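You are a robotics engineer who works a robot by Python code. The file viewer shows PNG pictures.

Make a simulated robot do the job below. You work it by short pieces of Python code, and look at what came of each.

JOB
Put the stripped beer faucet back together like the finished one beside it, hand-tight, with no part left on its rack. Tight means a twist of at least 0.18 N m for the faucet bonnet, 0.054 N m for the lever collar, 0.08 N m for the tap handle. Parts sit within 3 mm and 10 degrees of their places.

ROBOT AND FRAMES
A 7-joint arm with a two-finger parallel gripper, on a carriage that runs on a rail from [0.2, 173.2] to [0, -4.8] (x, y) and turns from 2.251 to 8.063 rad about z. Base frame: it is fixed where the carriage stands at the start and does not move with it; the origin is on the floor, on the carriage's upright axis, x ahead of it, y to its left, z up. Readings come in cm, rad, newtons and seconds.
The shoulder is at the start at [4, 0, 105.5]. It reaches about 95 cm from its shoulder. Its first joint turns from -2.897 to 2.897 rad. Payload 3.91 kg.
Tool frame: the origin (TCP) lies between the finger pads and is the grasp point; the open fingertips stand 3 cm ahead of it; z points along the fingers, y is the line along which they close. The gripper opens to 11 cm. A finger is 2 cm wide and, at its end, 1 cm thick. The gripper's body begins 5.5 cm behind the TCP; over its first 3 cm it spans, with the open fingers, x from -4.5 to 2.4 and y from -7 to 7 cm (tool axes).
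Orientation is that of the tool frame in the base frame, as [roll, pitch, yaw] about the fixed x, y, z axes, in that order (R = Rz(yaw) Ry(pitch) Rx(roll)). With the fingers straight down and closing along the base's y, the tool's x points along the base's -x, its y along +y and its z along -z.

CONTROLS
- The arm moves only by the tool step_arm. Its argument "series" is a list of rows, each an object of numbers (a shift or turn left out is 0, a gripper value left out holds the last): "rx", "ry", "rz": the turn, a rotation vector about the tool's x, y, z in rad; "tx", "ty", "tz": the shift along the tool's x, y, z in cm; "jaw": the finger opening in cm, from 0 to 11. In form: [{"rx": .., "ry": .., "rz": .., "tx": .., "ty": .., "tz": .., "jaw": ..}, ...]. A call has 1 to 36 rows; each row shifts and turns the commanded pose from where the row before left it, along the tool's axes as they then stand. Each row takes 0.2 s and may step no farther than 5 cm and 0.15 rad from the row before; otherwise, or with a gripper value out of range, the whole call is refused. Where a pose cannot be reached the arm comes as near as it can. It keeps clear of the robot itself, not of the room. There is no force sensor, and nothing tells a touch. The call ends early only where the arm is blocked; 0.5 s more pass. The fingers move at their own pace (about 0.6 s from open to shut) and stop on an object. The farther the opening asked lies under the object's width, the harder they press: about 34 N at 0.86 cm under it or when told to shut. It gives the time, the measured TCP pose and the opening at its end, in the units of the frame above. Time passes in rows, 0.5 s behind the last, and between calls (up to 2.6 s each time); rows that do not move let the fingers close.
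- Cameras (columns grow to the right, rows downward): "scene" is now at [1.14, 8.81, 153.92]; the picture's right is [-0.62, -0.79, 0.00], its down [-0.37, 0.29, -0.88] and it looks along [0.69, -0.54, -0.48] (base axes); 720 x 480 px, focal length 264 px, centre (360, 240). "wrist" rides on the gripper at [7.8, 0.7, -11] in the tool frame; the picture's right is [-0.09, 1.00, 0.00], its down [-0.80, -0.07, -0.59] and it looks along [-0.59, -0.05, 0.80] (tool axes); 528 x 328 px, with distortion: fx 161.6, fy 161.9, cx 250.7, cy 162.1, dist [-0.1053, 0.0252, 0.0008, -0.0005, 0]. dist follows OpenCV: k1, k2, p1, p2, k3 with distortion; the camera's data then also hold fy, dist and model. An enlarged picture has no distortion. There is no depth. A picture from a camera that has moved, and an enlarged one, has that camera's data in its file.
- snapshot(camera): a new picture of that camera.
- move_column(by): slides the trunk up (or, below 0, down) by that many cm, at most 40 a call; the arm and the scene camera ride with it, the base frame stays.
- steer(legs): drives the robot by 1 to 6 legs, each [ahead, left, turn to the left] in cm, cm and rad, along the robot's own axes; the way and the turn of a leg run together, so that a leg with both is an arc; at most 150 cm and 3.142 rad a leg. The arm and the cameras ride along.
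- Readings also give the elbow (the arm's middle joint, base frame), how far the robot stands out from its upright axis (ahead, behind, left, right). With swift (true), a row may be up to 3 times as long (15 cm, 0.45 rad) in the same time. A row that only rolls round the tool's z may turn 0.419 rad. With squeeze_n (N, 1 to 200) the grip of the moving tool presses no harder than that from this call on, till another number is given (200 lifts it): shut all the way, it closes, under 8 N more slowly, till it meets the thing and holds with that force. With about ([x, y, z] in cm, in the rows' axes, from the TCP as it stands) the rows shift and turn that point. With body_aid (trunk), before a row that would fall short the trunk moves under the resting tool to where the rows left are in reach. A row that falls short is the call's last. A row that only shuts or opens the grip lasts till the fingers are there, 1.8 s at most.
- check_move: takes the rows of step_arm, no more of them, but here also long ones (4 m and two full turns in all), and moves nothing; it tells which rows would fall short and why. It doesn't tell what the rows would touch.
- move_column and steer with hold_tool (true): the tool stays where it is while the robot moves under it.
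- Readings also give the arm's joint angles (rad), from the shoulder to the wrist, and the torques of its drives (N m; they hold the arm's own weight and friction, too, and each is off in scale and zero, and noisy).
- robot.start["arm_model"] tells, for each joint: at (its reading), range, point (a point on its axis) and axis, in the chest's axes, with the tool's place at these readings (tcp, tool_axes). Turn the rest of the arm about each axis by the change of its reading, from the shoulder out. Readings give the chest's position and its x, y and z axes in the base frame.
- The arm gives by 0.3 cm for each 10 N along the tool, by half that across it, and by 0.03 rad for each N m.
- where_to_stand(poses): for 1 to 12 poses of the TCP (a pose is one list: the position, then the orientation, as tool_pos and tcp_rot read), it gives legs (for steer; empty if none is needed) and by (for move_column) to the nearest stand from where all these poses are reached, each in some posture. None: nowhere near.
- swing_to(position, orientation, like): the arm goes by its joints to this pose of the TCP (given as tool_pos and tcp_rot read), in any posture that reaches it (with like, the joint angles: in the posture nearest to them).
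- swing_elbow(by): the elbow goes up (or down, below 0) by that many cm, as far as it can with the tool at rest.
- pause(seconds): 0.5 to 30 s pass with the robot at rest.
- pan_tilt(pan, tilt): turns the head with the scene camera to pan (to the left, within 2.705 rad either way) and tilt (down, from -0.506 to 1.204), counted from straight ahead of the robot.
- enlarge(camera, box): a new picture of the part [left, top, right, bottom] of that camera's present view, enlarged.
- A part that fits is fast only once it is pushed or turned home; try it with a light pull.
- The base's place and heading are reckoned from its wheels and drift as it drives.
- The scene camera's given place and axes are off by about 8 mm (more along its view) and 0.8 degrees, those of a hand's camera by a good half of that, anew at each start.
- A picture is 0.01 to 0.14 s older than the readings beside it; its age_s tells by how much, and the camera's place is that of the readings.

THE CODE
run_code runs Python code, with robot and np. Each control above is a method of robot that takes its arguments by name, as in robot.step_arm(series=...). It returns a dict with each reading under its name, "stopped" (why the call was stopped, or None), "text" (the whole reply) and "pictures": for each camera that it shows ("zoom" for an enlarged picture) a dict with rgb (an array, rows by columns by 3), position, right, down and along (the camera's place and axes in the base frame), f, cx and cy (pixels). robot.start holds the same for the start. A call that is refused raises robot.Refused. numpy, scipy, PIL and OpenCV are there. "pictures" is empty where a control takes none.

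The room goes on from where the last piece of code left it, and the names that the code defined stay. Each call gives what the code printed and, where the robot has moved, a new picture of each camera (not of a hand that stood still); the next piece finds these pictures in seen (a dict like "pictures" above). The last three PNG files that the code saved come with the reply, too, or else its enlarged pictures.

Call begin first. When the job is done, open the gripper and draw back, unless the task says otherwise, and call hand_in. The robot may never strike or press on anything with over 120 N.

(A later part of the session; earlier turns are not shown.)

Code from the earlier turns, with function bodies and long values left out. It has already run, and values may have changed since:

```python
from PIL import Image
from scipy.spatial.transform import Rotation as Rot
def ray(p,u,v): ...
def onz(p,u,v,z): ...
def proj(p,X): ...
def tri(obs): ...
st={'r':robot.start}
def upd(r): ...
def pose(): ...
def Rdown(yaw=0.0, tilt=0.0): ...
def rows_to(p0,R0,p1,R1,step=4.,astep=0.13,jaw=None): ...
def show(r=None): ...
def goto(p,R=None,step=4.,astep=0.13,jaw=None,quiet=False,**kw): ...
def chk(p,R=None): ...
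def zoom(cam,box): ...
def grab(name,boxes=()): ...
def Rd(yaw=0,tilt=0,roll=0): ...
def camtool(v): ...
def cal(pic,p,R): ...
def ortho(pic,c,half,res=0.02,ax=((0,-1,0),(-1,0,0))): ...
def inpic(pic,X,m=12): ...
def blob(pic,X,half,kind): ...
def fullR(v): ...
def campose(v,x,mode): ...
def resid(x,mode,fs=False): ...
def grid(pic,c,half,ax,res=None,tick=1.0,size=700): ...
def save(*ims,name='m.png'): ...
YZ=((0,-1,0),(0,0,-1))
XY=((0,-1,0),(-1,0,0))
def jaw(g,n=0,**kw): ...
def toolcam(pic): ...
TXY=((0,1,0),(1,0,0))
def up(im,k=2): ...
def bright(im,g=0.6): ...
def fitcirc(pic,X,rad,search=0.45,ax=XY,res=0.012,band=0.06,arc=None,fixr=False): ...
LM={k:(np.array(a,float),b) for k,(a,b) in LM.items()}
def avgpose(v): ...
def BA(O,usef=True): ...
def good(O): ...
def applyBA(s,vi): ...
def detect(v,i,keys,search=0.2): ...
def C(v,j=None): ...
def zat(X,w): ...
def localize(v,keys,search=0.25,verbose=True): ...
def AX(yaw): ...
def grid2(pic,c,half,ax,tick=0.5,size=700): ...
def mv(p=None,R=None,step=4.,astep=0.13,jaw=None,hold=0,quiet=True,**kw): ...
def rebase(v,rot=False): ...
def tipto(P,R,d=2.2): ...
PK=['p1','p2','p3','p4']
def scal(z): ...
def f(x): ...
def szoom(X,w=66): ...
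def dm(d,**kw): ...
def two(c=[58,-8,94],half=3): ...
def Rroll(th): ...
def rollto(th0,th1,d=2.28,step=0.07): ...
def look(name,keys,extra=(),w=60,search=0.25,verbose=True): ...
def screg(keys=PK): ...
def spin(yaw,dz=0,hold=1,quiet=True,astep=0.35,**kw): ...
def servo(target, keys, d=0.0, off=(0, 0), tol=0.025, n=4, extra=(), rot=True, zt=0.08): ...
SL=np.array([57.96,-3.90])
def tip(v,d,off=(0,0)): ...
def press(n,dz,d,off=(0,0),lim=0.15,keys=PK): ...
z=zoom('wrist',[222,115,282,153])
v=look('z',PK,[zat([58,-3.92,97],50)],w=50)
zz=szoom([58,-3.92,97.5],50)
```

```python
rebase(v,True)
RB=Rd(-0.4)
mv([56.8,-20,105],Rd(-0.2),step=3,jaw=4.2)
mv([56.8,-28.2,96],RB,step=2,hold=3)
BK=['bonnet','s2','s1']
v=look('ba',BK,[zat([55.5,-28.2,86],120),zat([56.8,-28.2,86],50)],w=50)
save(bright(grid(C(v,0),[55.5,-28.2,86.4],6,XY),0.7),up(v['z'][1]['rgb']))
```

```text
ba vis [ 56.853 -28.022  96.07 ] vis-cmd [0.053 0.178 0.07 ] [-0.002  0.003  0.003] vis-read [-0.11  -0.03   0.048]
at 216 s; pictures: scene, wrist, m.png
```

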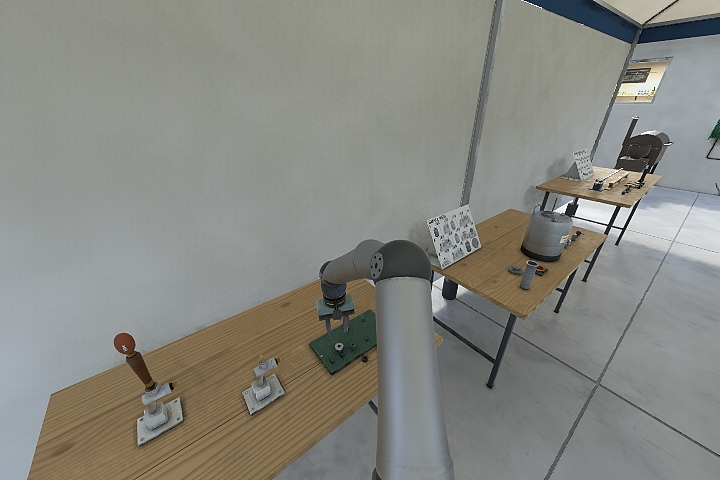

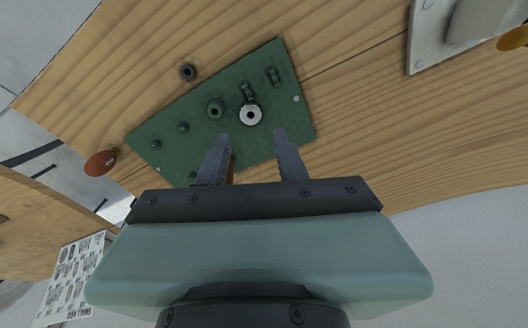

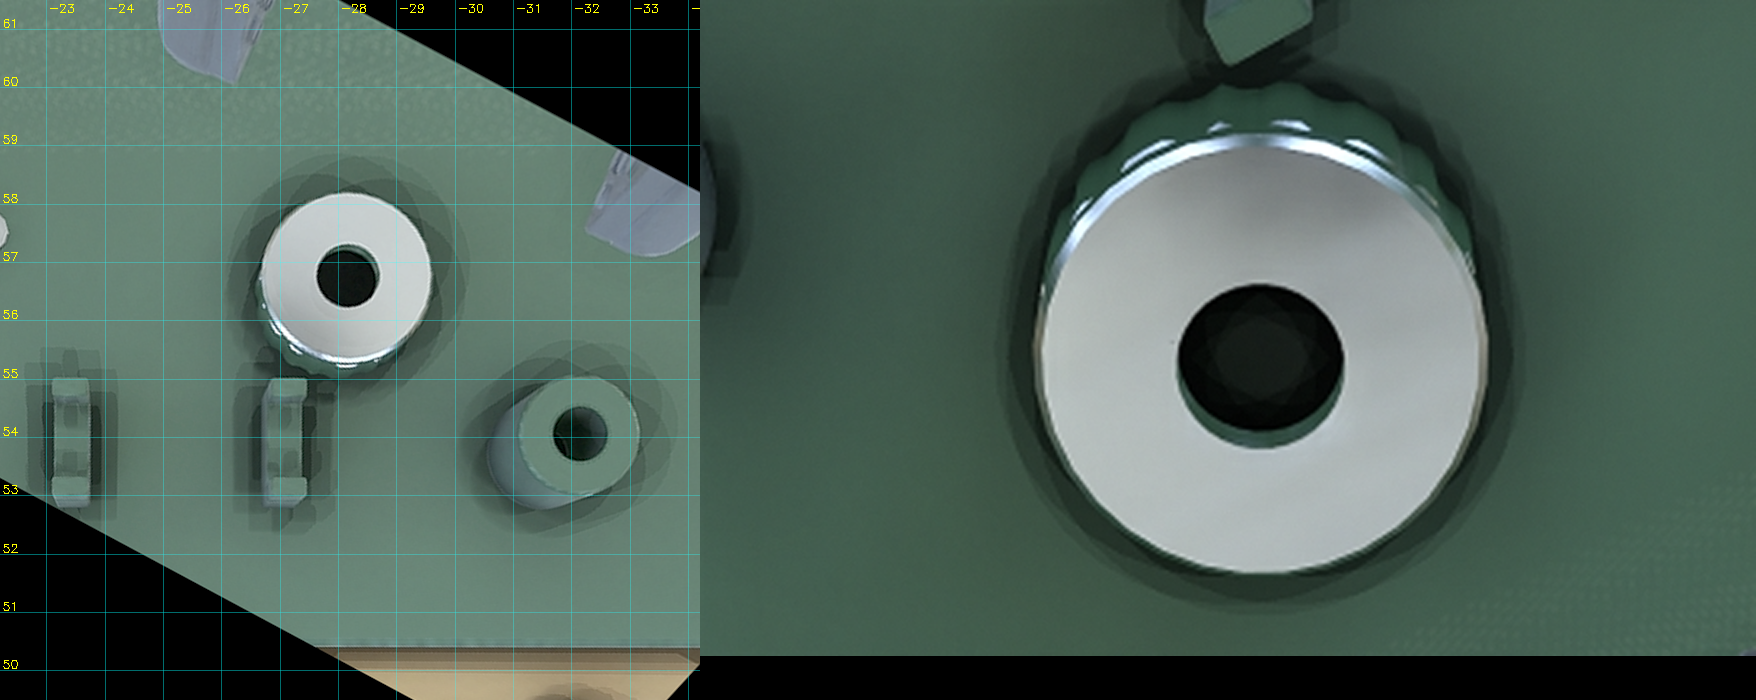

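```python
rebase(v,True)
B0=LM['bonnet'][0]
mv([B0[0],B0[1],90.5],RB,step=1.5,hold=2,jaw=3.9)
v=servo([B0[0],B0[1],90.0],BK,0,tol=0.06,n=2)
dm([0,0,-1.85],step=0.5,hold=1,quiet=False)
v=servo([B0[0],B0[1],88.15],BK,0,tol=0.04,n=4,rot=False)
r=jaw(0,3,squeeze_n=7);print(r['finger_gap'])
r=jaw(0,2,squeeze_n=20);print(r['finger_gap'])
v=look('s',BK,[zat(B0,60)],w=50)
im1=v['z'][0];zt=v['pf'][2]-B0[2];print(zt)
dm([0,0,2.5],step=0.5,hold=1,quiet=False)
z=zoom('wrist',[222,124,282,162])
save(grid2(toolcam(im1),[0,0,zt],2,TXY,tick=0.25),grid2(toolcam(z),[0,0,zt],2,TXY,tick=0.25))
print(fitcirc(toolcam(z),[0,0,zt],0.53,ax=TXY)[0])
```

```text
err [ 0.06   0.217 -0.555] tilt [-0.006  0.001]
err [-0.017  0.007 -0.036] tilt [ 0.003 -0.004]
cmd [ 56.839 -27.95   88.095] meas-cmd [ 0.051 -0.08  -0.015] [ 0.003  0.002 -0.006] gap 3.93 q7 0.347 tq [ -1.12 -18.12   2.94  -2.68   0.02   0.09  -0.03]
err [-0.072 -0.154 -0.027] tilt [ 0.002 -0.004]
err [0.063 0.047 0.09 ] tilt [ 0.002 -0.005]
err [ 0.017 -0.053 -0.024] tilt [ 0.001 -0.004]
err [-0.065  0.013 -0.017] tilt [ 0.002 -0.004]
2.93
2.88
s vis [ 56.87  -28.209  88.072] vis-cmd [ 0.022 -0.099 -0.062] [ 0.004  0.003 -0.006] vis-read [-0.01   0.016 -0.029]
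1.6937647399386861
cmd [ 56.848 -28.11   90.634] meas-cmd [-0.178 -0.05  -0.054] [ 0.004  0.004 -0.006] gap 2.87 q7 0.34 tq [ -0.99 -17.97   3.47  -3.07   0.16   0.17  -0.06]
(array([0.104, 0.   , 1.694]), np.float64(0.5408278656767435), 1.0)
at 224 s; pictures: scene, wrist, m.png
```

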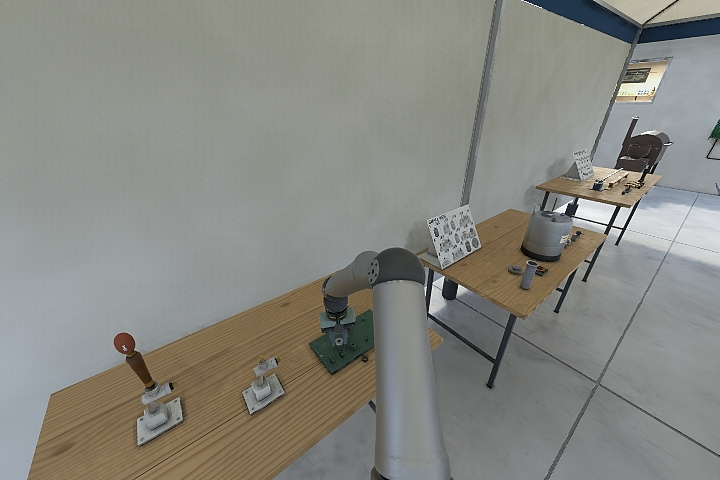

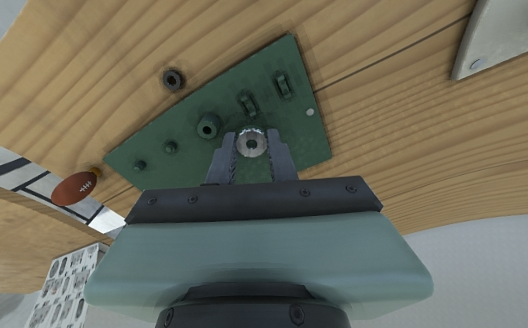

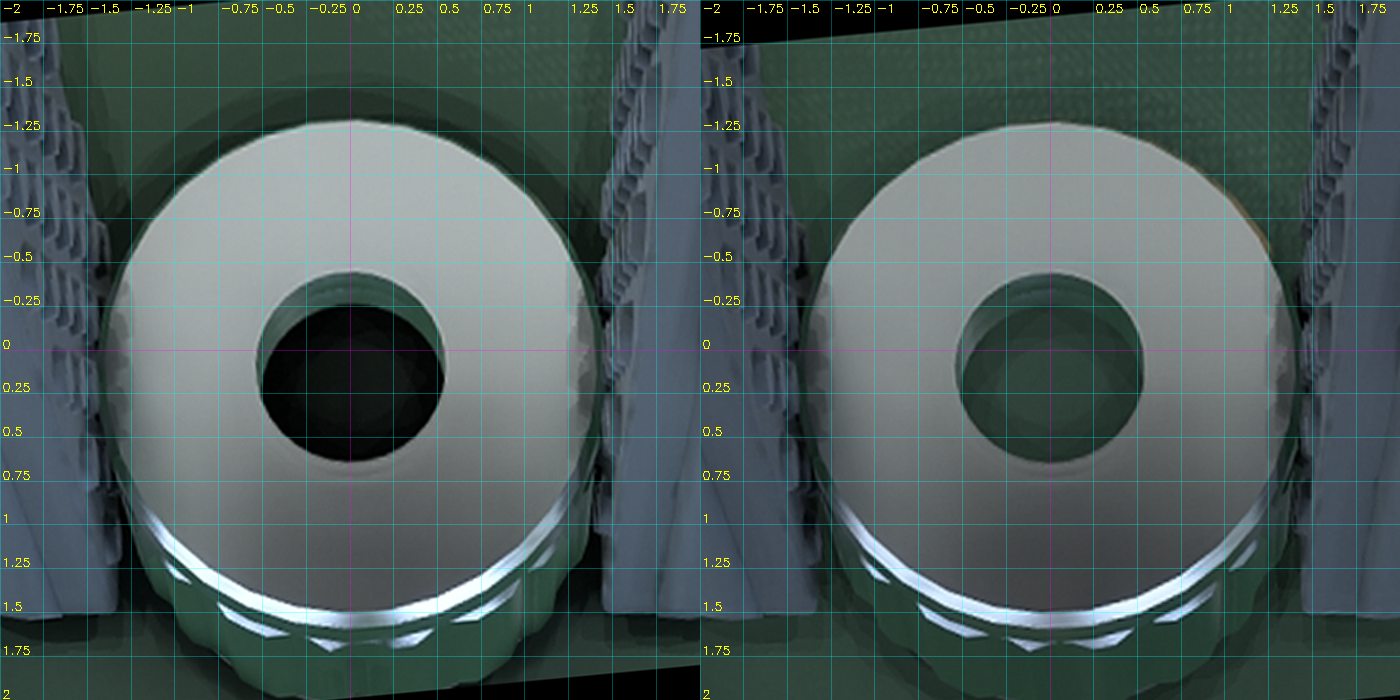

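```python
dm([-1,1.5,6],step=2)
mv([56,-20,106],Rd(-0.2),step=3)
mv([58.0,-3.9,104],Rd(0),step=3,hold=1);st['yaw']=0.
v=look('s',PK,w=50);rebase(v,True);mv([58.0,-3.9,104],Rd(0),hold=1)
for y in (0,1.2,2.4,1.2,0,-1.2,-2.2,0):
    r=spin(y,hold=1); v=look('s',PK,w=50,verbose=False)
    print(y,(v['pf']-st['cmd'][0]).round(2),np.cross(v['Rf'][:,2],[0,0,-1.]).round(3)[:2],np.array(r['joint angles']),np.array(r['elbow']),r['joint torques'][6])
```

```text
s vis [ 58.011  -3.981 103.953] vis-cmd [ 0.011 -0.081 -0.047] [-0.001 -0.001 -0.008] vis-read [ 0.008 -0.033 -0.053]
0 [0.05 0.01 0.07] [0.001 0.002] [ 0.475  0.628  0.686  1.658 -0.456  1.018  0.36 ] [ 27.02 -13.7  140.59] -0.04
1.2 [ 0.09 -0.05  0.19] [-0.002 -0.006] [ 0.642  0.749  0.969  1.653 -0.672  1.114 -0.688] [ 27.62 -18.14 137.97] -0.03
2.4 [-0.01 -0.06 -0.02] [-0.003 -0.002] [ 0.745  0.881  1.189  1.656 -0.862  1.222 -1.759] [ 28.38 -22.53 134.44] -0.03
1.2 [ 0.04 -0.03  0.1 ] [-0.003  0.003] [ 0.641  0.74   0.962  1.656 -0.665  1.103 -0.688] [ 27.77 -18.45 138.23] -0.05
0 [ 0.08 -0.01  0.04] [ 0.002 -0.004] [ 0.483  0.637  0.702  1.655 -0.468  1.026  0.367] [ 27.   -14.03 140.39] -0.06
-1.2 [0.08 0.02 0.03] [0.001 0.001] [ 0.291  0.567  0.417  1.66  -0.265  0.97   1.415] [ 26.91  -9.74 141.56] -0.05
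-2.2 [ 0.02 -0.07  0.07] [-0.001  0.   ] [ 0.133  0.538  0.195  1.658 -0.12   0.958  2.3  ] [ 26.61  -6.93 142.32] -0.06
0 [ 0.06 -0.07 -0.01] [-0.001 -0.001] [ 0.478  0.632  0.688  1.658 -0.454  1.019  0.354] [ 27.17 -13.65 140.42] -0.01
at 238 s; pictures: scene, wrist, 911_zoom.png, 912_zoom.png, 913_zoom.png
```

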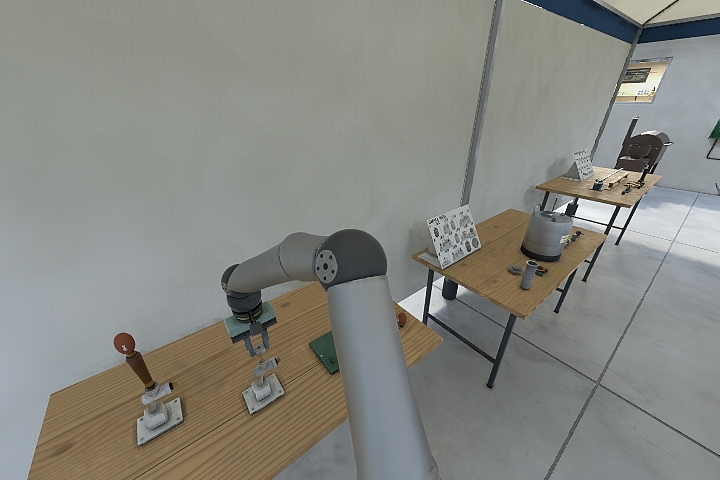

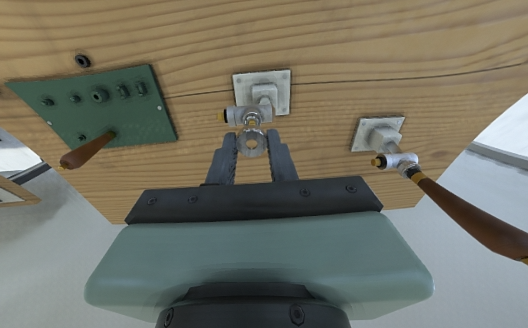

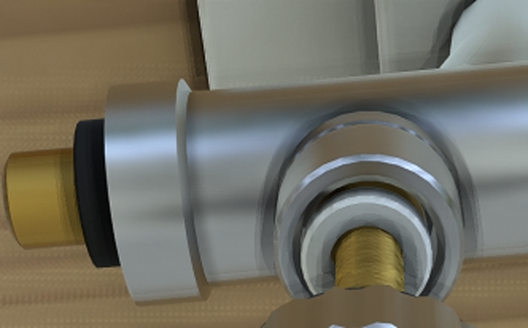

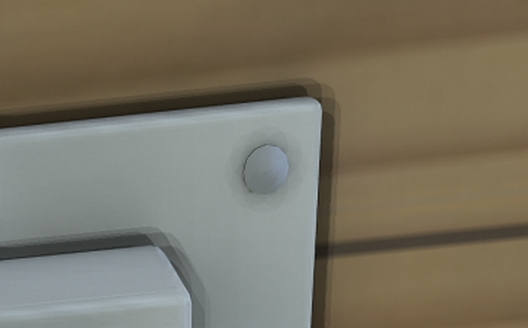

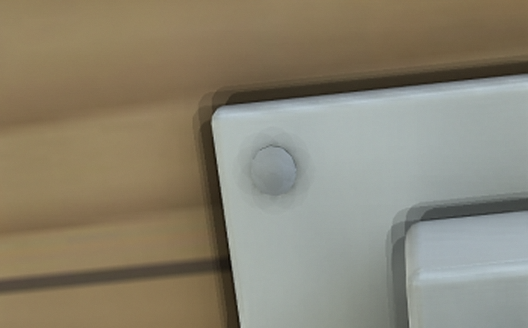

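```python
def spin(yaw,dz=0,hold=1,quiet=True,astep=0.35,off=(0,0),**kw):
    p0,Ra=st['cmd']; y0=st.get('yaw',0.); d=yaw-y0
    n=max(1,int(np.ceil(abs(d)/astep)))
    rows=[dict(rz=-d/n,tz=-dz/n)]*n+[dict(tx=0.)]*hold
    o=np.array([off[0],off[1],0.])
    if np.any(o): kw['about']=[float(a) for a in o]
    while rows:
        r=upd(robot.step_arm(series=rows[:36],**kw));rows=rows[36:]
        if r['stopped']: print('STOP',r['text']);break
    Rb=Ra@Rot.from_euler('z',-d).as_matrix()
    st['cmd']=(p0+Ra@o-Rb@o+Ra[:,2]*(-dz),Rb);st['yaw']=yaw
    pm,Rm=pose()
    if not quiet: print('yaw',round(yaw,3),'meas-cmd',pm-st['cmd'][0],Rot.from_matrix(Rm@st['cmd'][1].T).as_rotvec().round(3),'gap',r['finger_gap'],'q7',r['joint angles'][6],'tq',np.array(r['joint torques']))
    return r
NK=np.array([57.99,-3.915]);OB=(0.10,0.0)
spin(2.4)
v=servo([*NK,98.8],PK,3.0,OB,tol=0.05,n=3)
dm([0,0,-1.0],step=0.25,hold=1,quiet=False)
dm([0,0,-0.8],step=0.25,hold=1,quiet=False)
v=servo([*NK,96.9],PK,3.0,OB,tol=0.04,n=3,rot=False)
v=press(8,0.15,3.0,OB,lim=0.17)
z=zoom('wrist',[212,115,292,165]);zz=szoom([58,-3.92,97],50)
save(up(z['rgb']),grid2(zz,[*SL,97],2.5,YZ))
```

```text
err [-0.179  0.072 -2.23 ] tilt [ 0.005 -0.001]
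err [0.014 0.089 0.064] tilt [-0.006 -0.003]
err [-0.045 -0.004  0.018] tilt [-0.002  0.003]
cmd [ 57.822  -3.735 100.834] meas-cmd [ 0.048 -0.025  0.076] [0.003 0.001 0.005] gap 2.87 q7 -1.723 tq [ -0.79 -15.08   7.58  -1.84  -0.01   0.06  -0.01]
cmd [ 57.822  -3.735 100.034] meas-cmd [0.108 0.005 0.116] [0.003 0.001 0.005] gap 2.87 q7 -1.717 tq [ -1.02 -15.07   7.57  -1.96  -0.01   0.01   0.05]
err [ 0.029  0.044 -0.254] tilt [-0.002  0.004]
err [ 0.02  -0.035  0.129] tilt [-0.001  0.004]
err [ 0.026 -0.004 -0.024] tilt [-0.001  0.004]
start [57.964 -3.911 96.924] [ -0.7  -15.78   7.84  -2.29   0.09   0.14  -0.04]
tip [57.963 -3.923 96.821] lag 0.05 [ -1.   -15.7    7.68  -1.77   0.03   0.06  -0.03]
tip [58.028 -3.856 96.722] lag 0.10 [ -0.63 -15.32   7.69  -1.78  -0.02   0.02   0.01]
tip [58.036 -3.877 96.591] lag 0.12 [ -0.92 -15.7    7.71  -1.9    0.11   0.06  -0.03]
tip [58.03  -3.897 96.456] lag 0.13 [ -1.03 -15.49   8.15  -1.81   0.24  -0.01  -0.02]
tip [58.013 -3.946 96.267] lag 0.09 [ -1.36 -15.95   8.24  -1.44   0.3   -0.02   0.01]
tip [58.012 -3.94  96.266] lag 0.24 [ -1.89 -14.03   6.88  -0.62   0.84   0.14   0.  ]
at 249 s; pictures: scene, wrist, m.png
```

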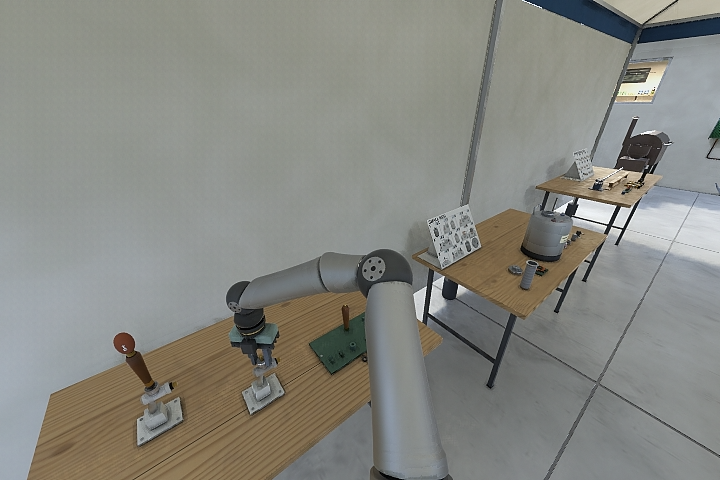

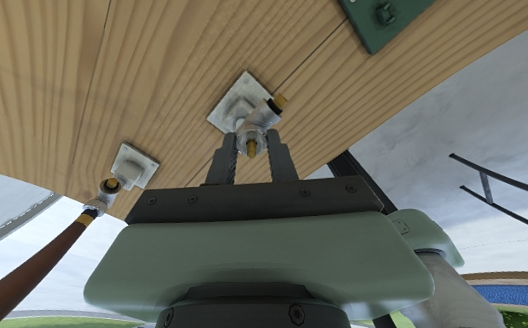

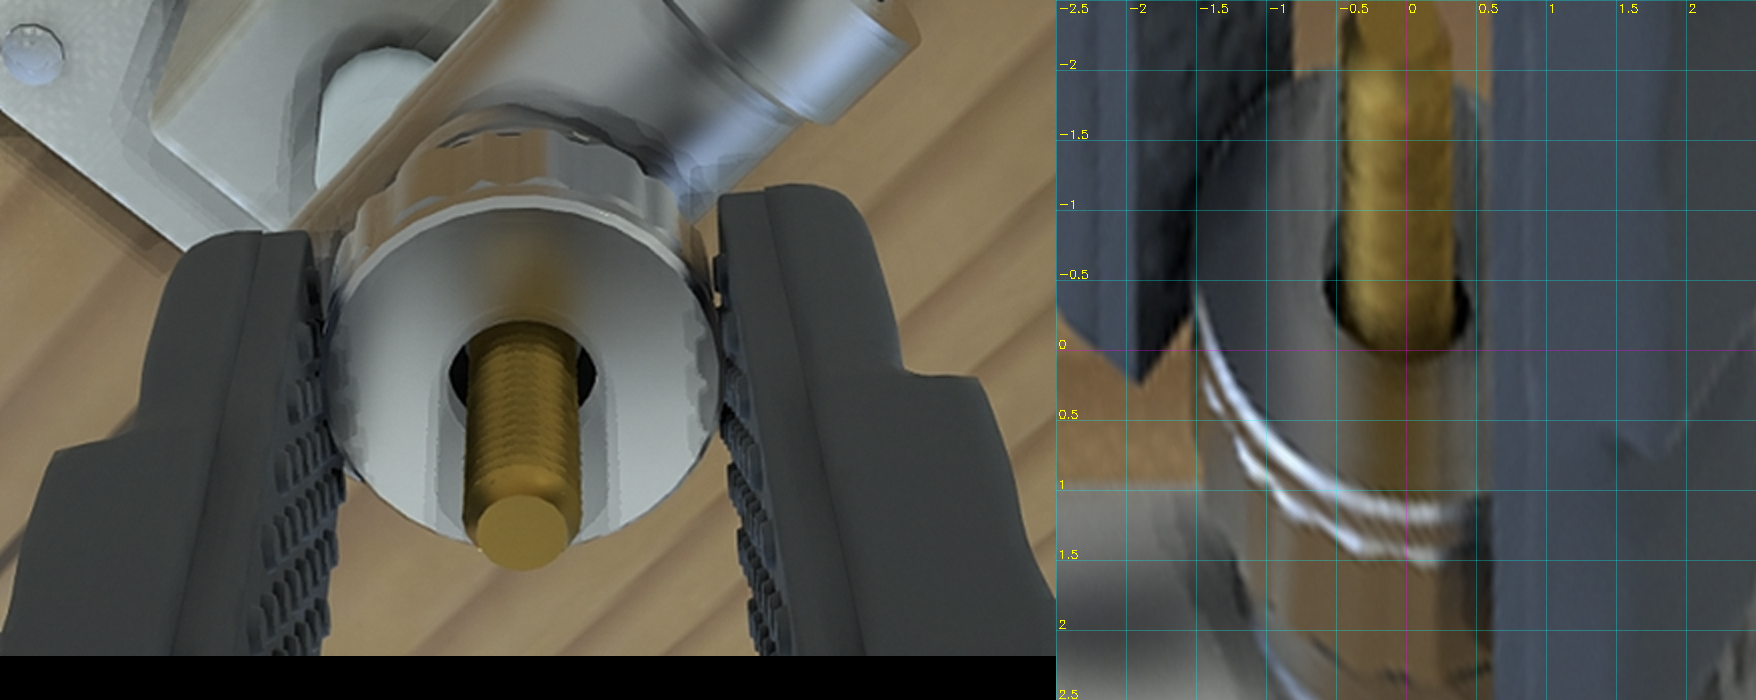

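```python
def tq7(n=3):
    a=[st['r']['joint torques'][6]]
    for i in range(n): a.append(upd(robot.step_arm(series=[dict(tx=0.)]))['joint torques'][6])
    return float(np.mean(a))+0.035
def turn(y1,dy,pitch,d,off=(0,0),lim=0.1,n=0,vis=True,astep=0.2):
    while st['yaw']>y1+1e-6:
        y=max(y1,st['yaw']-dy); r=spin(y,dz=-pitch*(st['yaw']-y)/(2*np.pi),off=off,astep=astep)
        t=tq7(n); s=''
        if vis:
            v=look('s',PK,w=50,verbose=False); P=tip(v,d,off); s='P %s lag %.2f'%(P.round(2),v['pf'][2]-st['cmd'][0][2])
        print('yaw %.2f'%y,s,'tq7 %.3f'%t,'gap',r['finger_gap'],np.array(r['joint torques'])[:6])
        if t>lim or r['stopped']: return True
    return False
turn(-2.2,0.66,0.15,3.0,OB,lim=0.2)
z=zoom('wrist',[212,115,292,165]);zz=szoom([58,-3.92,97],50)
save(up(z['rgb']),grid2(zz,[*SL,97],2.5,YZ))
```

```text
yaw 1.74 P [58.   -3.95 96.23] lag 0.23 tq7 -0.005 gap 2.87 [ -1.39 -14.03   5.34  -1.28   0.2   -0.04]
yaw 1.08 P [57.97 -3.95 96.26] lag 0.28 tq7 0.045 gap 2.87 [ -2.32 -14.53   5.47  -1.95   0.37  -0.29]
yaw 0.42 P [57.97 -3.91 96.27] lag 0.31 tq7 0.105 gap 2.87 [ -2.13 -14.32   4.93  -2.51   0.56  -0.13]
yaw -0.24 P [57.94 -3.94 96.16] lag 0.21 tq7 0.075 gap 2.87 [ -1.09 -14.93   2.87  -2.27   0.03   0.07]
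yaw -0.90 P [57.93 -3.9  96.18] lag 0.25 tq7 0.075 gap 2.88 [ -1.68 -15.09   2.1   -2.57   0.36   0.01]
yaw -1.56 P [57.99 -3.89 96.21] lag 0.30 tq7 0.055 gap 2.88 [ -2.57 -15.08   2.4   -2.73   0.81   0.12]
yaw -2.20 P [58.02 -3.88 96.2 ] lag 0.30 tq7 0.055 gap 2.87 [ -2.14 -16.14   1.04  -4.02   0.56  -0.2 ]
at 257 s; pictures: scene, wrist, m.png
```

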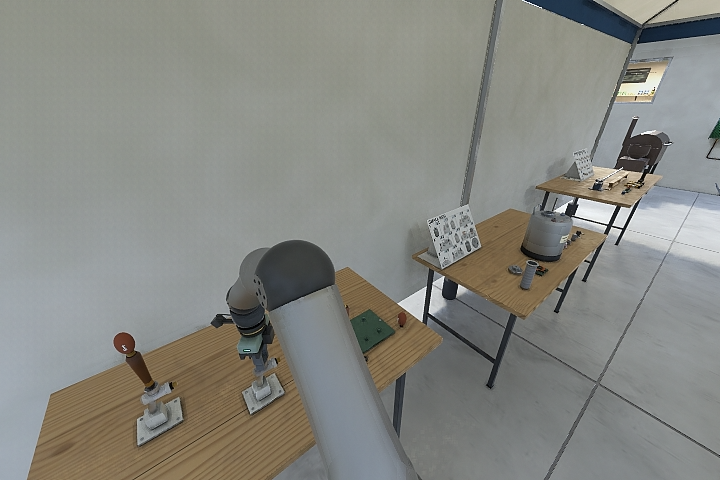

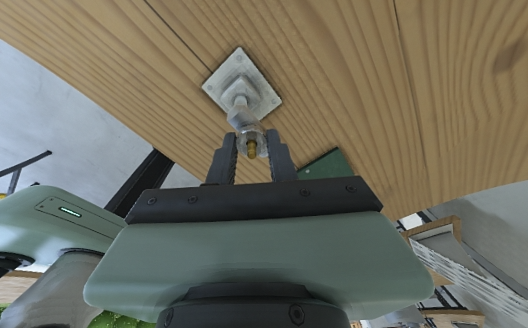

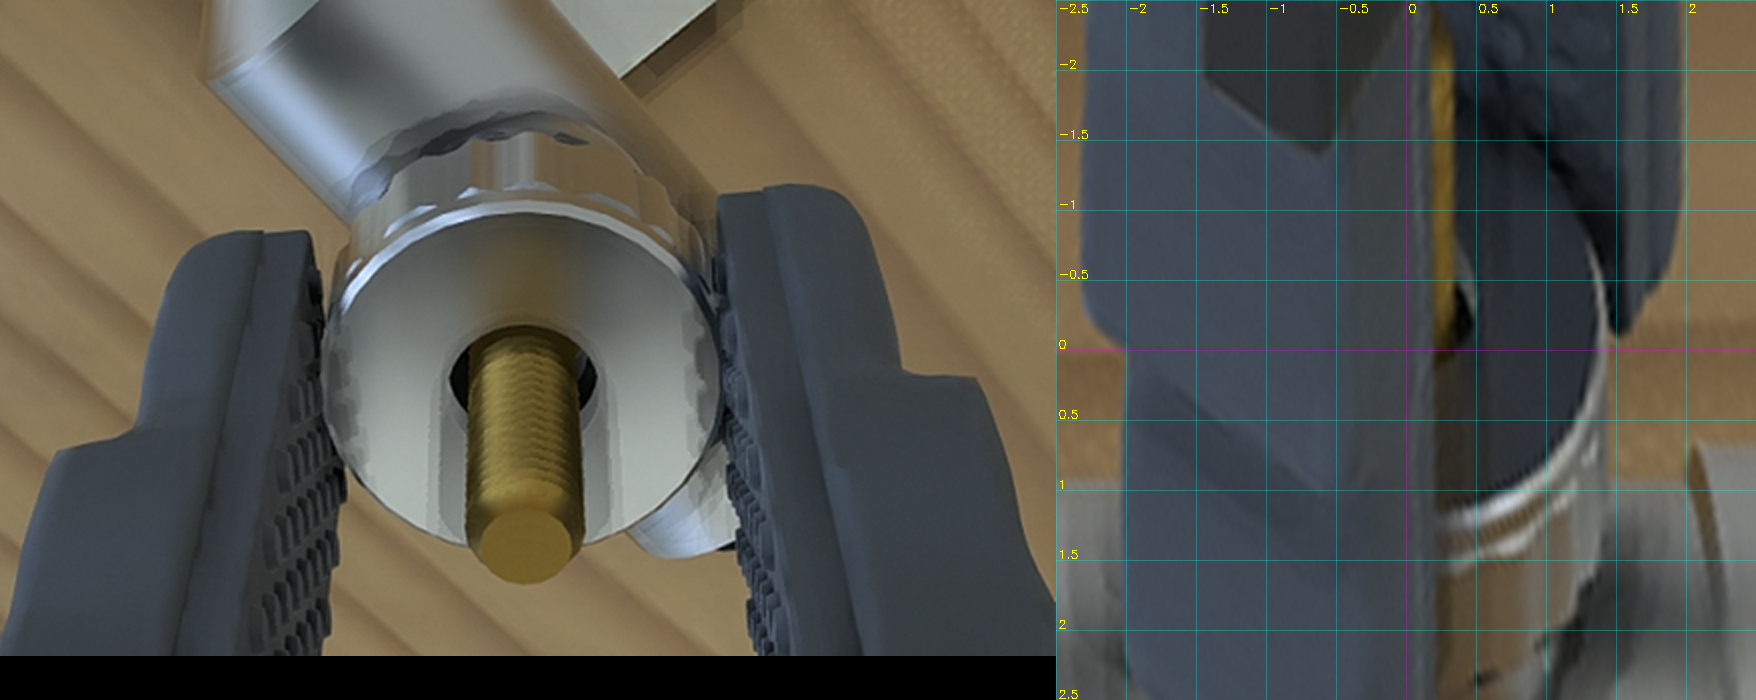

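```python
for d in (0.25,0.2,0.15):
    dm([0,0,d],step=0.1,hold=1)
    v=look('s',PK,w=50,verbose=False);print(tip(v,3.0,OB),'lag %.2f'%(v['pf'][2]-st['cmd'][0][2]),np.array(st['r']['joint torques']))
z=zoom('wrist',[212,115,292,165])
dm([0,0,-0.35],step=0.1,hold=1)
jaw(4.0,1)
spin(0,astep=0.4,off=OB)
v=look('s',PK,[[212,115,292,165]],w=50)
zz=szoom([58,-3.92,97],50)
save(up(z['rgb']),grid2(zz,[*SL,97],2.5,YZ))
```

```text
[58.052 -3.879 96.175] lag 0.03 [ -0.73 -18.56   0.7   -4.53   0.12   0.2   -0.1 ]
[58.044 -3.871 96.365] lag 0.02 [ -1.38 -20.05   0.14  -5.2   -0.03  -0.11   0.03]
[58.046 -3.869 96.365] lag -0.13 [ -1.1  -21.41   0.64  -6.01   0.19   0.05  -0.02]
s vis [58.099 -3.855 99.4  ] vis-cmd [ 0.054 -0.061  0.25 ] [0.004 0.003 0.008] vis-read [-0.024 -0.046 -0.095]
at 263 s; pictures: scene, wrist, m.png
```

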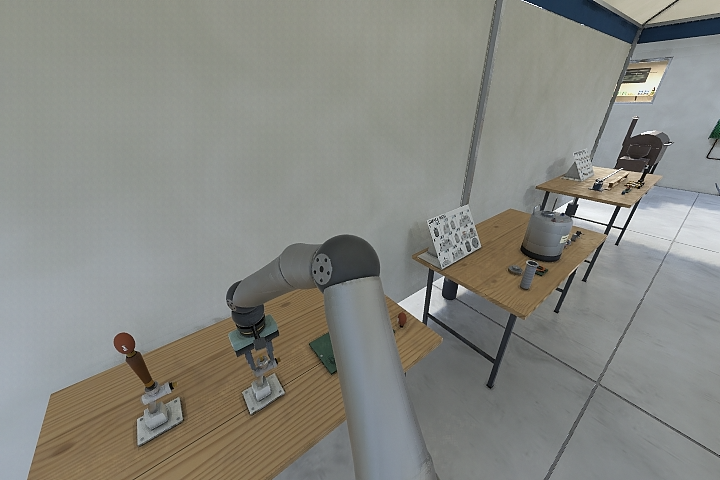

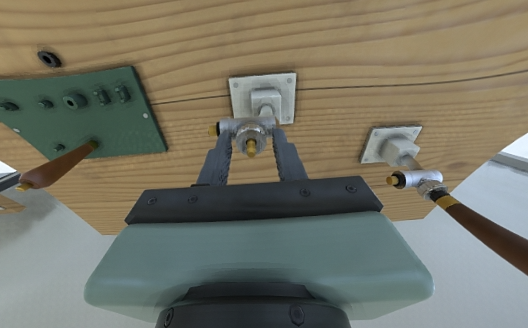

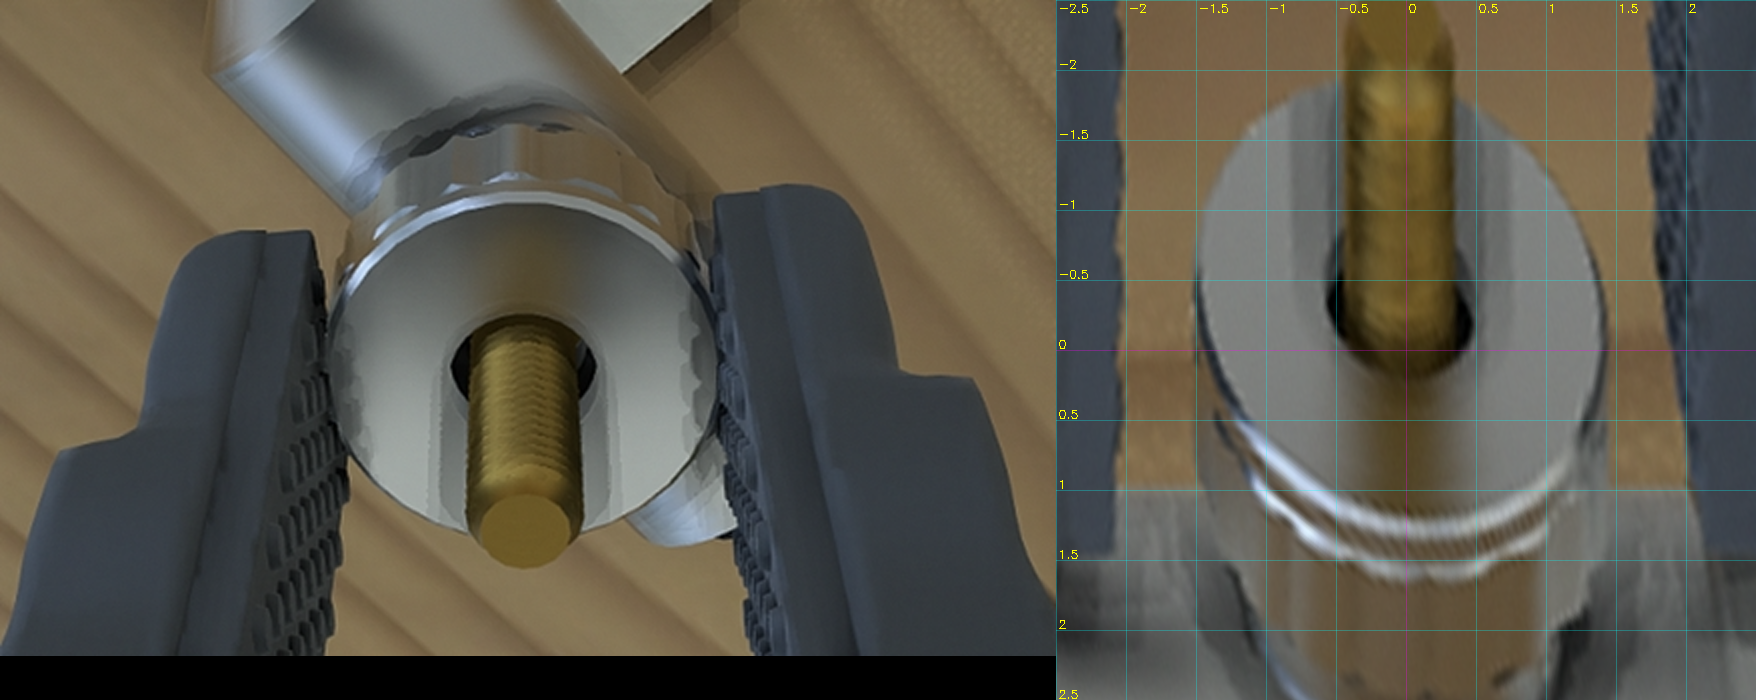

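```python
def regrip(y0,zT,gap,sq,tol=0.05,cen=None):
    cen=NK if cen is None else cen
    jaw(gap,0); spin(y0,astep=0.4)
    v=servo([*cen,zT],PK,0,tol=tol,n=3,zt=0.1)
    r=jaw(0,2,squeeze_n=sq); print('grip',r['finger_gap'],np.array(r['joint torques']))
def shot(zc=97):
    z=zoom('wrist',[212,115,292,165]);zz=szoom([58,-3.92,zc],50)
    save(up(z['rgb']),grid2(zz,[*SL,zc],2.5,YZ))
regrip(2.4,99.05,4.0,20)
turn(-2.2,0.46,0.17,3.0,lim=0.17)
shot()
```

```text
err [-0.044 -0.021 -0.278] tilt [0.002 0.005]
err [-0.066  0.016 -0.006] tilt [-0.004 -0.002]
err [ 0.044 -0.079  0.019] tilt [-0.003 -0.001]
grip 2.88 [ -1.39 -15.58   7.88  -2.1    0.03   0.1    0.04]
yaw 1.94 P [57.97 -3.85 96.04] lag 0.19 tq7 0.025 gap 2.88 [  0.17 -15.53   6.74  -1.98   0.35   0.4 ]
yaw 1.48 P [58.   -3.84 96.01] lag 0.16 tq7 0.065 gap 2.88 [ -1.11 -15.49   5.78  -1.75   0.71   0.67]
yaw 1.02 P [58.03 -3.9  96.07] lag 0.24 tq7 0.065 gap 2.88 [ -0.43 -15.6    4.79  -1.6    0.43   0.59]
yaw 0.56 P [58.02 -3.91 96.02] lag 0.20 tq7 0.075 gap 2.87 [ -1.13 -15.53   3.93  -1.79   0.56   0.64]
yaw 0.10 P [58.07 -3.9  96.  ] lag 0.19 tq7 0.045 gap 2.87 [ -1.76 -15.41   4.43  -2.28   0.75   0.35]
yaw -0.36 P [58.04 -3.93 95.98] lag 0.18 tq7 0.065 gap 2.87 [ -1.89 -16.07   3.79  -2.01   0.74   0.32]
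yaw -0.82 P [58.04 -3.95 95.96] lag 0.19 tq7 0.075 gap 2.87 [ -1.86 -15.95   3.6   -2.22   0.86   0.23]
yaw -1.28 P [58.02 -3.96 96.02] lag 0.25 tq7 0.055 gap 2.87 [ -3.02 -17.03   3.8   -2.93   1.05   0.27]
yaw -1.74 P [57.99 -3.96 95.99] lag 0.24 tq7 0.045 gap 2.85 [ -2.52 -17.58   3.24  -3.22   1.01   0.06]
yaw -2.20 P [57.96 -3.96 95.98] lag 0.23 tq7 0.065 gap 2.85 [ -2.22 -16.91   1.38  -4.26   0.74  -0.05]
at 277 s; pictures: scene, wrist, m.png
```

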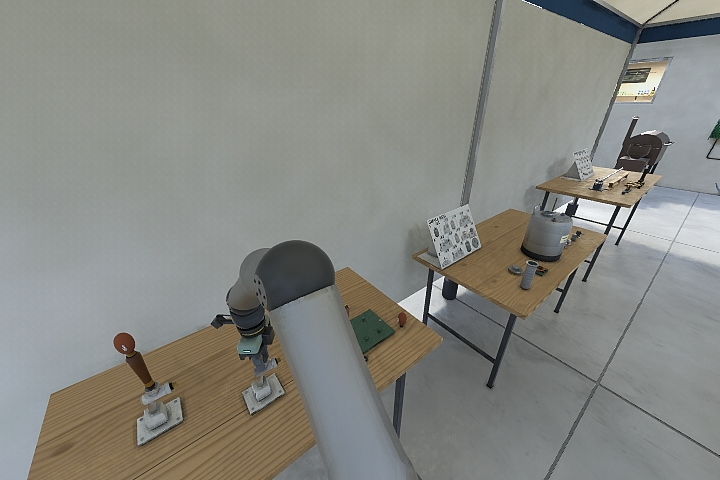

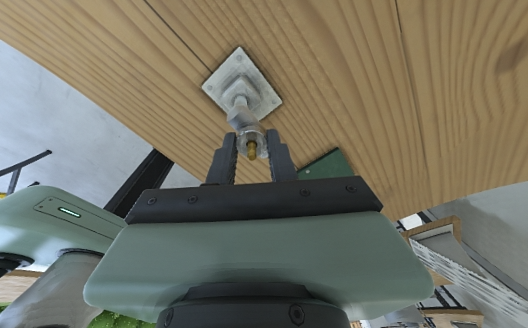

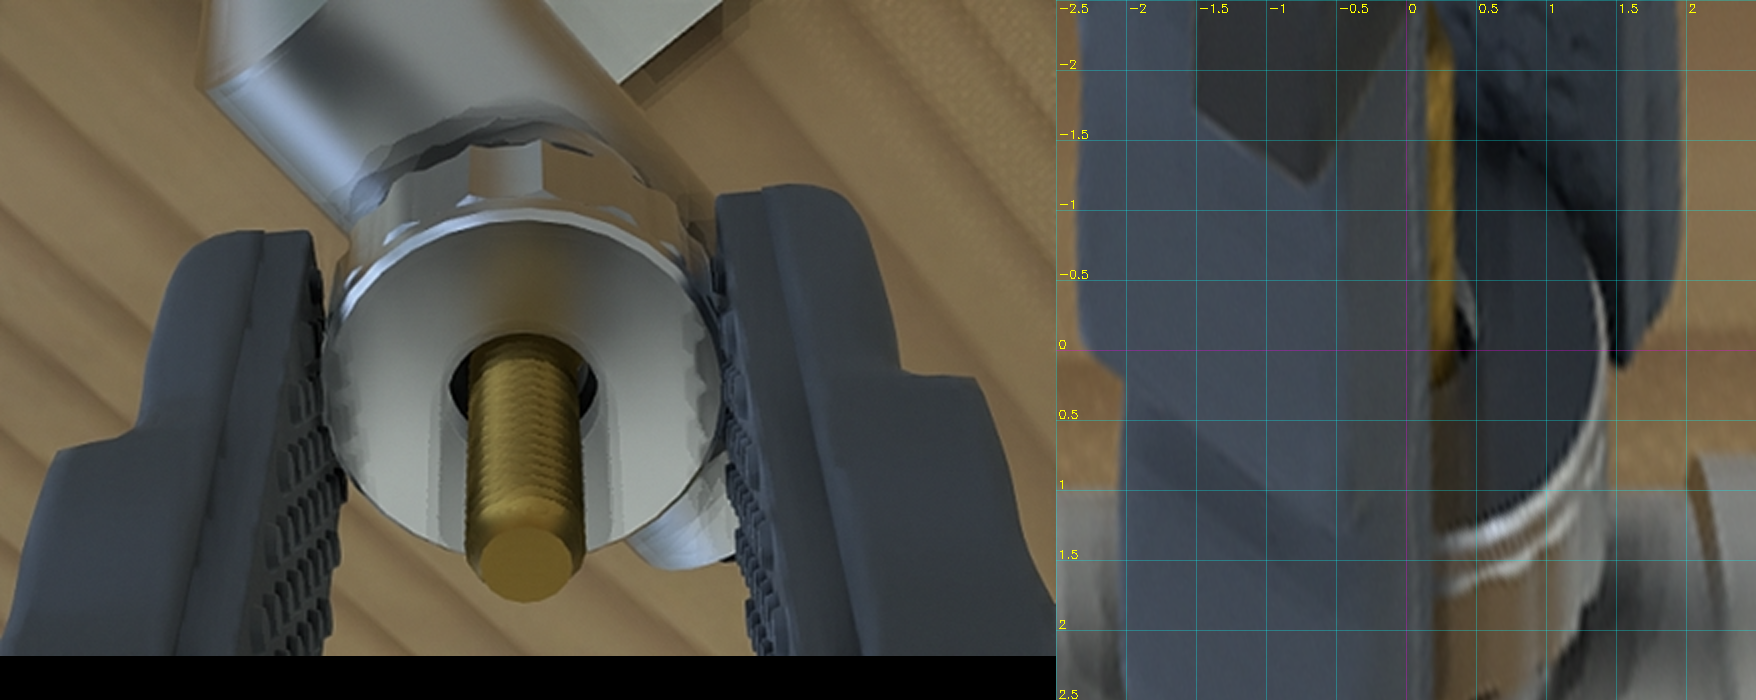

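```python
for k,zT in enumerate((98.95,98.87)):
    regrip(2.4,zT,4.0,20)
    if turn(-2.2,0.33,0.15,3.0,lim=0.17,vis=False): break
v=look('s',PK,w=50)
shot()
```

```text
err [ 0.022  0.036 -0.12 ] tilt [0.001 0.001]
err [-0.026 -0.034  0.032] tilt [-0.001  0.003]
grip 2.87 [ -1.18 -15.37   7.79  -1.94   0.03   0.13  -0.02]
yaw 2.07  tq7 0.055 gap 2.87 [ -1.01 -15.67   6.79  -1.77   0.08   0.07]
yaw 1.74  tq7 0.025 gap 2.87 [ -2.82 -15.53   8.03  -1.66   0.75  -0.11]
yaw 1.41  tq7 0.065 gap 2.87 [ -1.95 -16.96   7.71  -3.16   0.27  -0.25]
yaw 1.08  tq7 0.055 gap 2.87 [ -1.61 -16.52   7.84  -3.38   0.5   -0.32]
yaw 0.75  tq7 0.045 gap 2.87 [ -3.24 -16.8    7.5   -2.9    0.92  -0.17]
yaw 0.42  tq7 0.045 gap 2.87 [ -2.75 -17.16   6.57  -2.95   0.85  -0.1 ]
yaw 0.09  tq7 0.085 gap 2.87 [ -2.84 -16.91   6.38  -3.09   0.93  -0.18]
yaw -0.24  tq7 0.095 gap 2.87 [ -3.13 -17.1    5.54  -3.09   0.89  -0.18]
yaw -0.57  tq7 0.065 gap 2.87 [ -3.01 -16.99   5.56  -3.39   1.17  -0.08]
yaw -0.90  tq7 0.095 gap 2.87 [ -2.4  -17.65   4.01  -4.17   0.53  -0.33]
yaw -1.23  tq7 0.075 gap 2.87 [ -2.23 -17.87   3.13  -4.1    0.62  -0.28]
yaw -1.56  tq7 0.085 gap 2.87 [ -2.16 -17.75   2.3   -4.38   0.67  -0.15]
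yaw -1.89  tq7 0.105 gap 2.87 [ -2.02 -18.09   1.49  -3.2    0.46   0.2 ]
yaw -2.20  tq7 0.065 gap 2.87 [ -3.04 -18.05   2.59  -3.52   1.     0.06]
err [-0.008  0.009 -0.111] tilt [ 0.001 -0.002]
err [ 0.052 -0.006  0.047] tilt [ 0.001 -0.002]
err [-0.067 -0.04  -0.009] tilt [-0.    -0.002]
grip 2.9 [ -1.67 -15.79   8.75  -1.92   0.04  -0.33  -0.01]
yaw 2.07  tq7 0.035 gap 2.9 [ -2.03 -15.82   8.03  -2.06   0.26  -0.35]
yaw 1.74  tq7 0.045 gap 2.9 [ -1.99 -15.9    7.69  -2.2    0.32  -0.36]
yaw 1.41  tq7 0.025 gap 2.9 [ -2.03 -16.01   7.19  -2.94   0.33  -0.37]
yaw 1.08  tq7 0.045 gap 2.9 [ -2.06 -16.99   7.1   -3.1    0.24  -0.26]
yaw 0.75  tq7 0.025 gap 2.9 [ -2.02 -16.99   6.51  -3.39   0.4   -0.22]
yaw 0.42  tq7 0.065 gap 2.9 [ -2.29 -17.23   5.69  -3.81   0.4   -0.27]
yaw 0.09  tq7 0.095 gap 2.9 [ -2.32 -16.97   5.41  -3.92   0.41  -0.35]
yaw -0.24  tq7 0.095 gap 2.9 [ -2.78 -17.33   5.68  -3.52   0.81  -0.26]
yaw -0.57  tq7 0.095 gap 2.9 [ -3.04 -16.4    4.93  -3.12   0.96  -0.25]
yaw -0.90  tq7 0.065 gap 2.9 [ -3.78 -17.01   5.22  -3.43   1.17  -0.55]
yaw -1.23  tq7 0.085 gap 2.9 [ -2.73 -17.53   4.01  -3.78   1.07  -0.05]
yaw -1.56  tq7 0.115 gap 2.9 [ -2.03 -18.36   2.67  -4.18   0.7   -0.41]
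yaw -1.89  tq7 0.065 gap 2.9 [ -2.08 -18.2    2.45  -4.44   0.58  -0.34]
yaw -2.20  tq7 0.175 gap 2.85 [ -0.3  -16.51  -0.93  -2.95   0.05   0.55]
s vis [58.125 -3.768 98.842] vis-cmd [ 0.122 -0.006  0.504] [0.006 0.    0.006] vis-read [ 0.12  -0.067 -0.001]
at 309 s; pictures: scene, wrist, m.png
```

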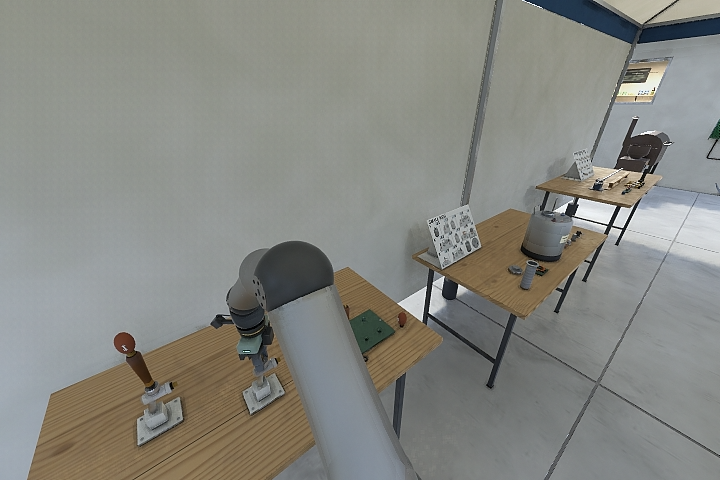

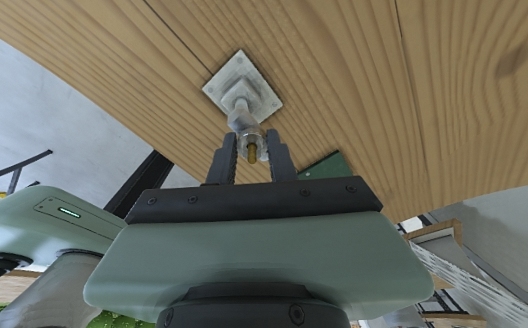

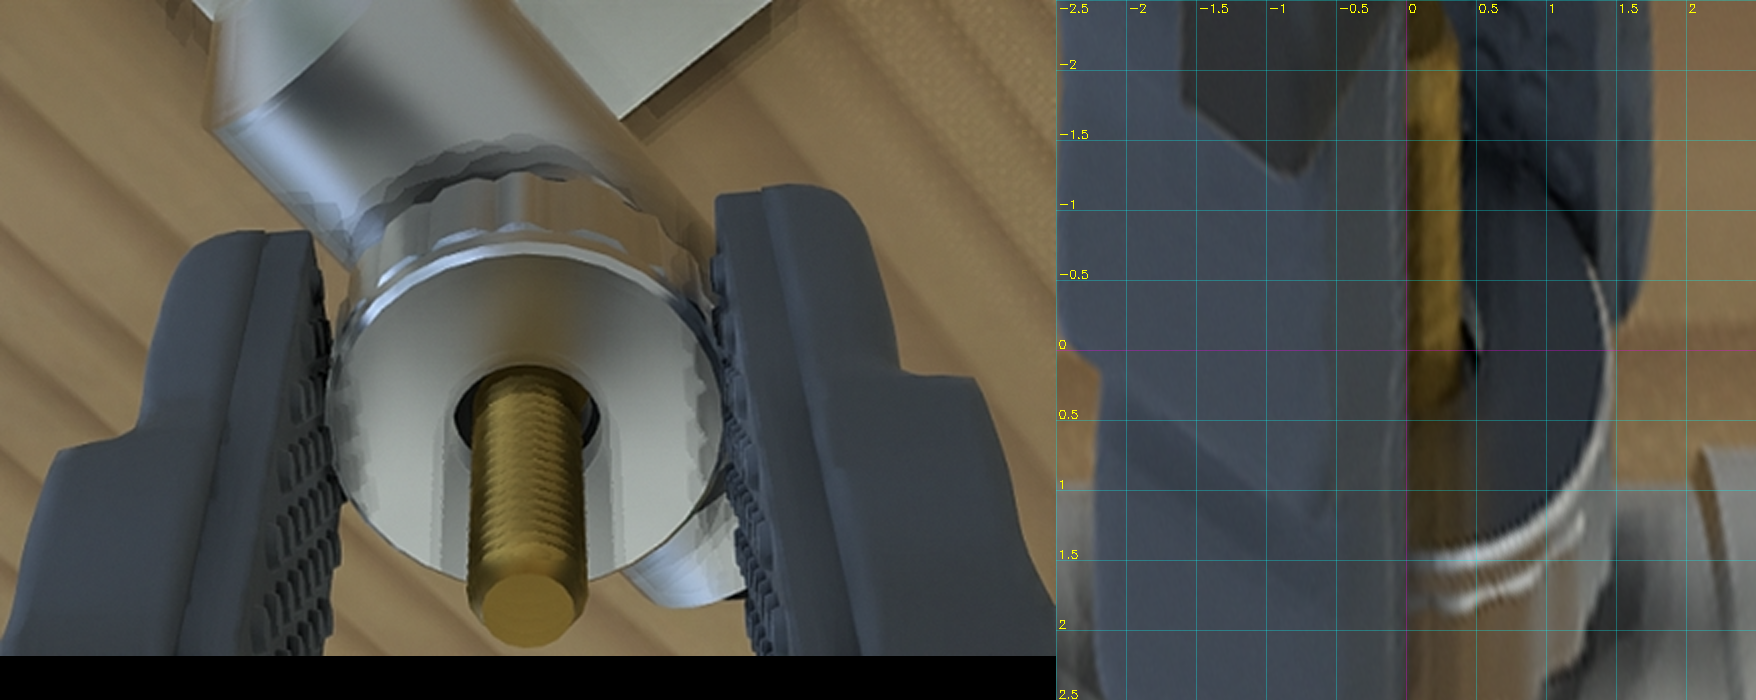

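```python
regrip(0.8,98.8,4.0,200,tol=0.04)
print('base',tq7(4))
ims=[zoom('wrist',[222,122,282,160])['rgb']]
for i in range(8):
    r=spin(st['yaw']-0.06,astep=0.03); t=tq7(3)
    print('yaw %.2f tq7 %.3f'%(st['yaw'],t),r['finger_gap'],r['joint angles'][6],np.array(r['joint torques'])[:6])
    ims.append(zoom('wrist',[222,122,282,160])['rgb'])
    if t>0.3: break
ims=[i[:200] for i in ims]+[ims[0][:200]*0]*(9-len(ims))
Image.fromarray(np.vstack([np.hstack(ims[i:i+3]) for i in (0,3,6)])).save('m.png')
```

```text
err [-0.071 -0.081 -0.128] tilt [-0.001  0.001]
err [-0.035  0.012 -0.013] tilt [-0.003  0.002]
grip 2.85 [ -0.22 -15.91   5.29  -2.49  -0.1   -0.05   0.06]
base 0.025
yaw 0.74 tq7 0.105 2.86 -0.241 [ -1.63 -15.71   5.52  -2.02   0.68   0.21]
yaw 0.68 tq7 0.095 2.85 -0.187 [ -1.42 -15.69   5.59  -1.98   0.67   0.28]
yaw 0.62 tq7 0.122 2.84 -0.138 [ -1.52 -15.72   4.52  -1.68   0.61   0.37]
yaw 0.56 tq7 0.112 2.84 -0.089 [ -1.97 -14.76   4.73  -1.39   0.76   0.3 ]
yaw 0.50 tq7 0.100 2.84 -0.026 [ -1.28 -14.34   4.88  -1.18   0.86   0.2 ]
yaw 0.44 tq7 0.118 2.84 0.023 [ -1.8  -14.77   4.41  -1.26   0.82   0.27]
yaw 0.38 tq7 0.135 2.84 0.07 [ -1.38 -15.2    3.84  -1.86   0.43   0.09]
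yaw 0.32 tq7 0.125 2.84 0.124 [ -0.03 -15.42   3.08  -2.31   0.25   0.56]
at 328 s; pictures: scene, wrist, m.png
```

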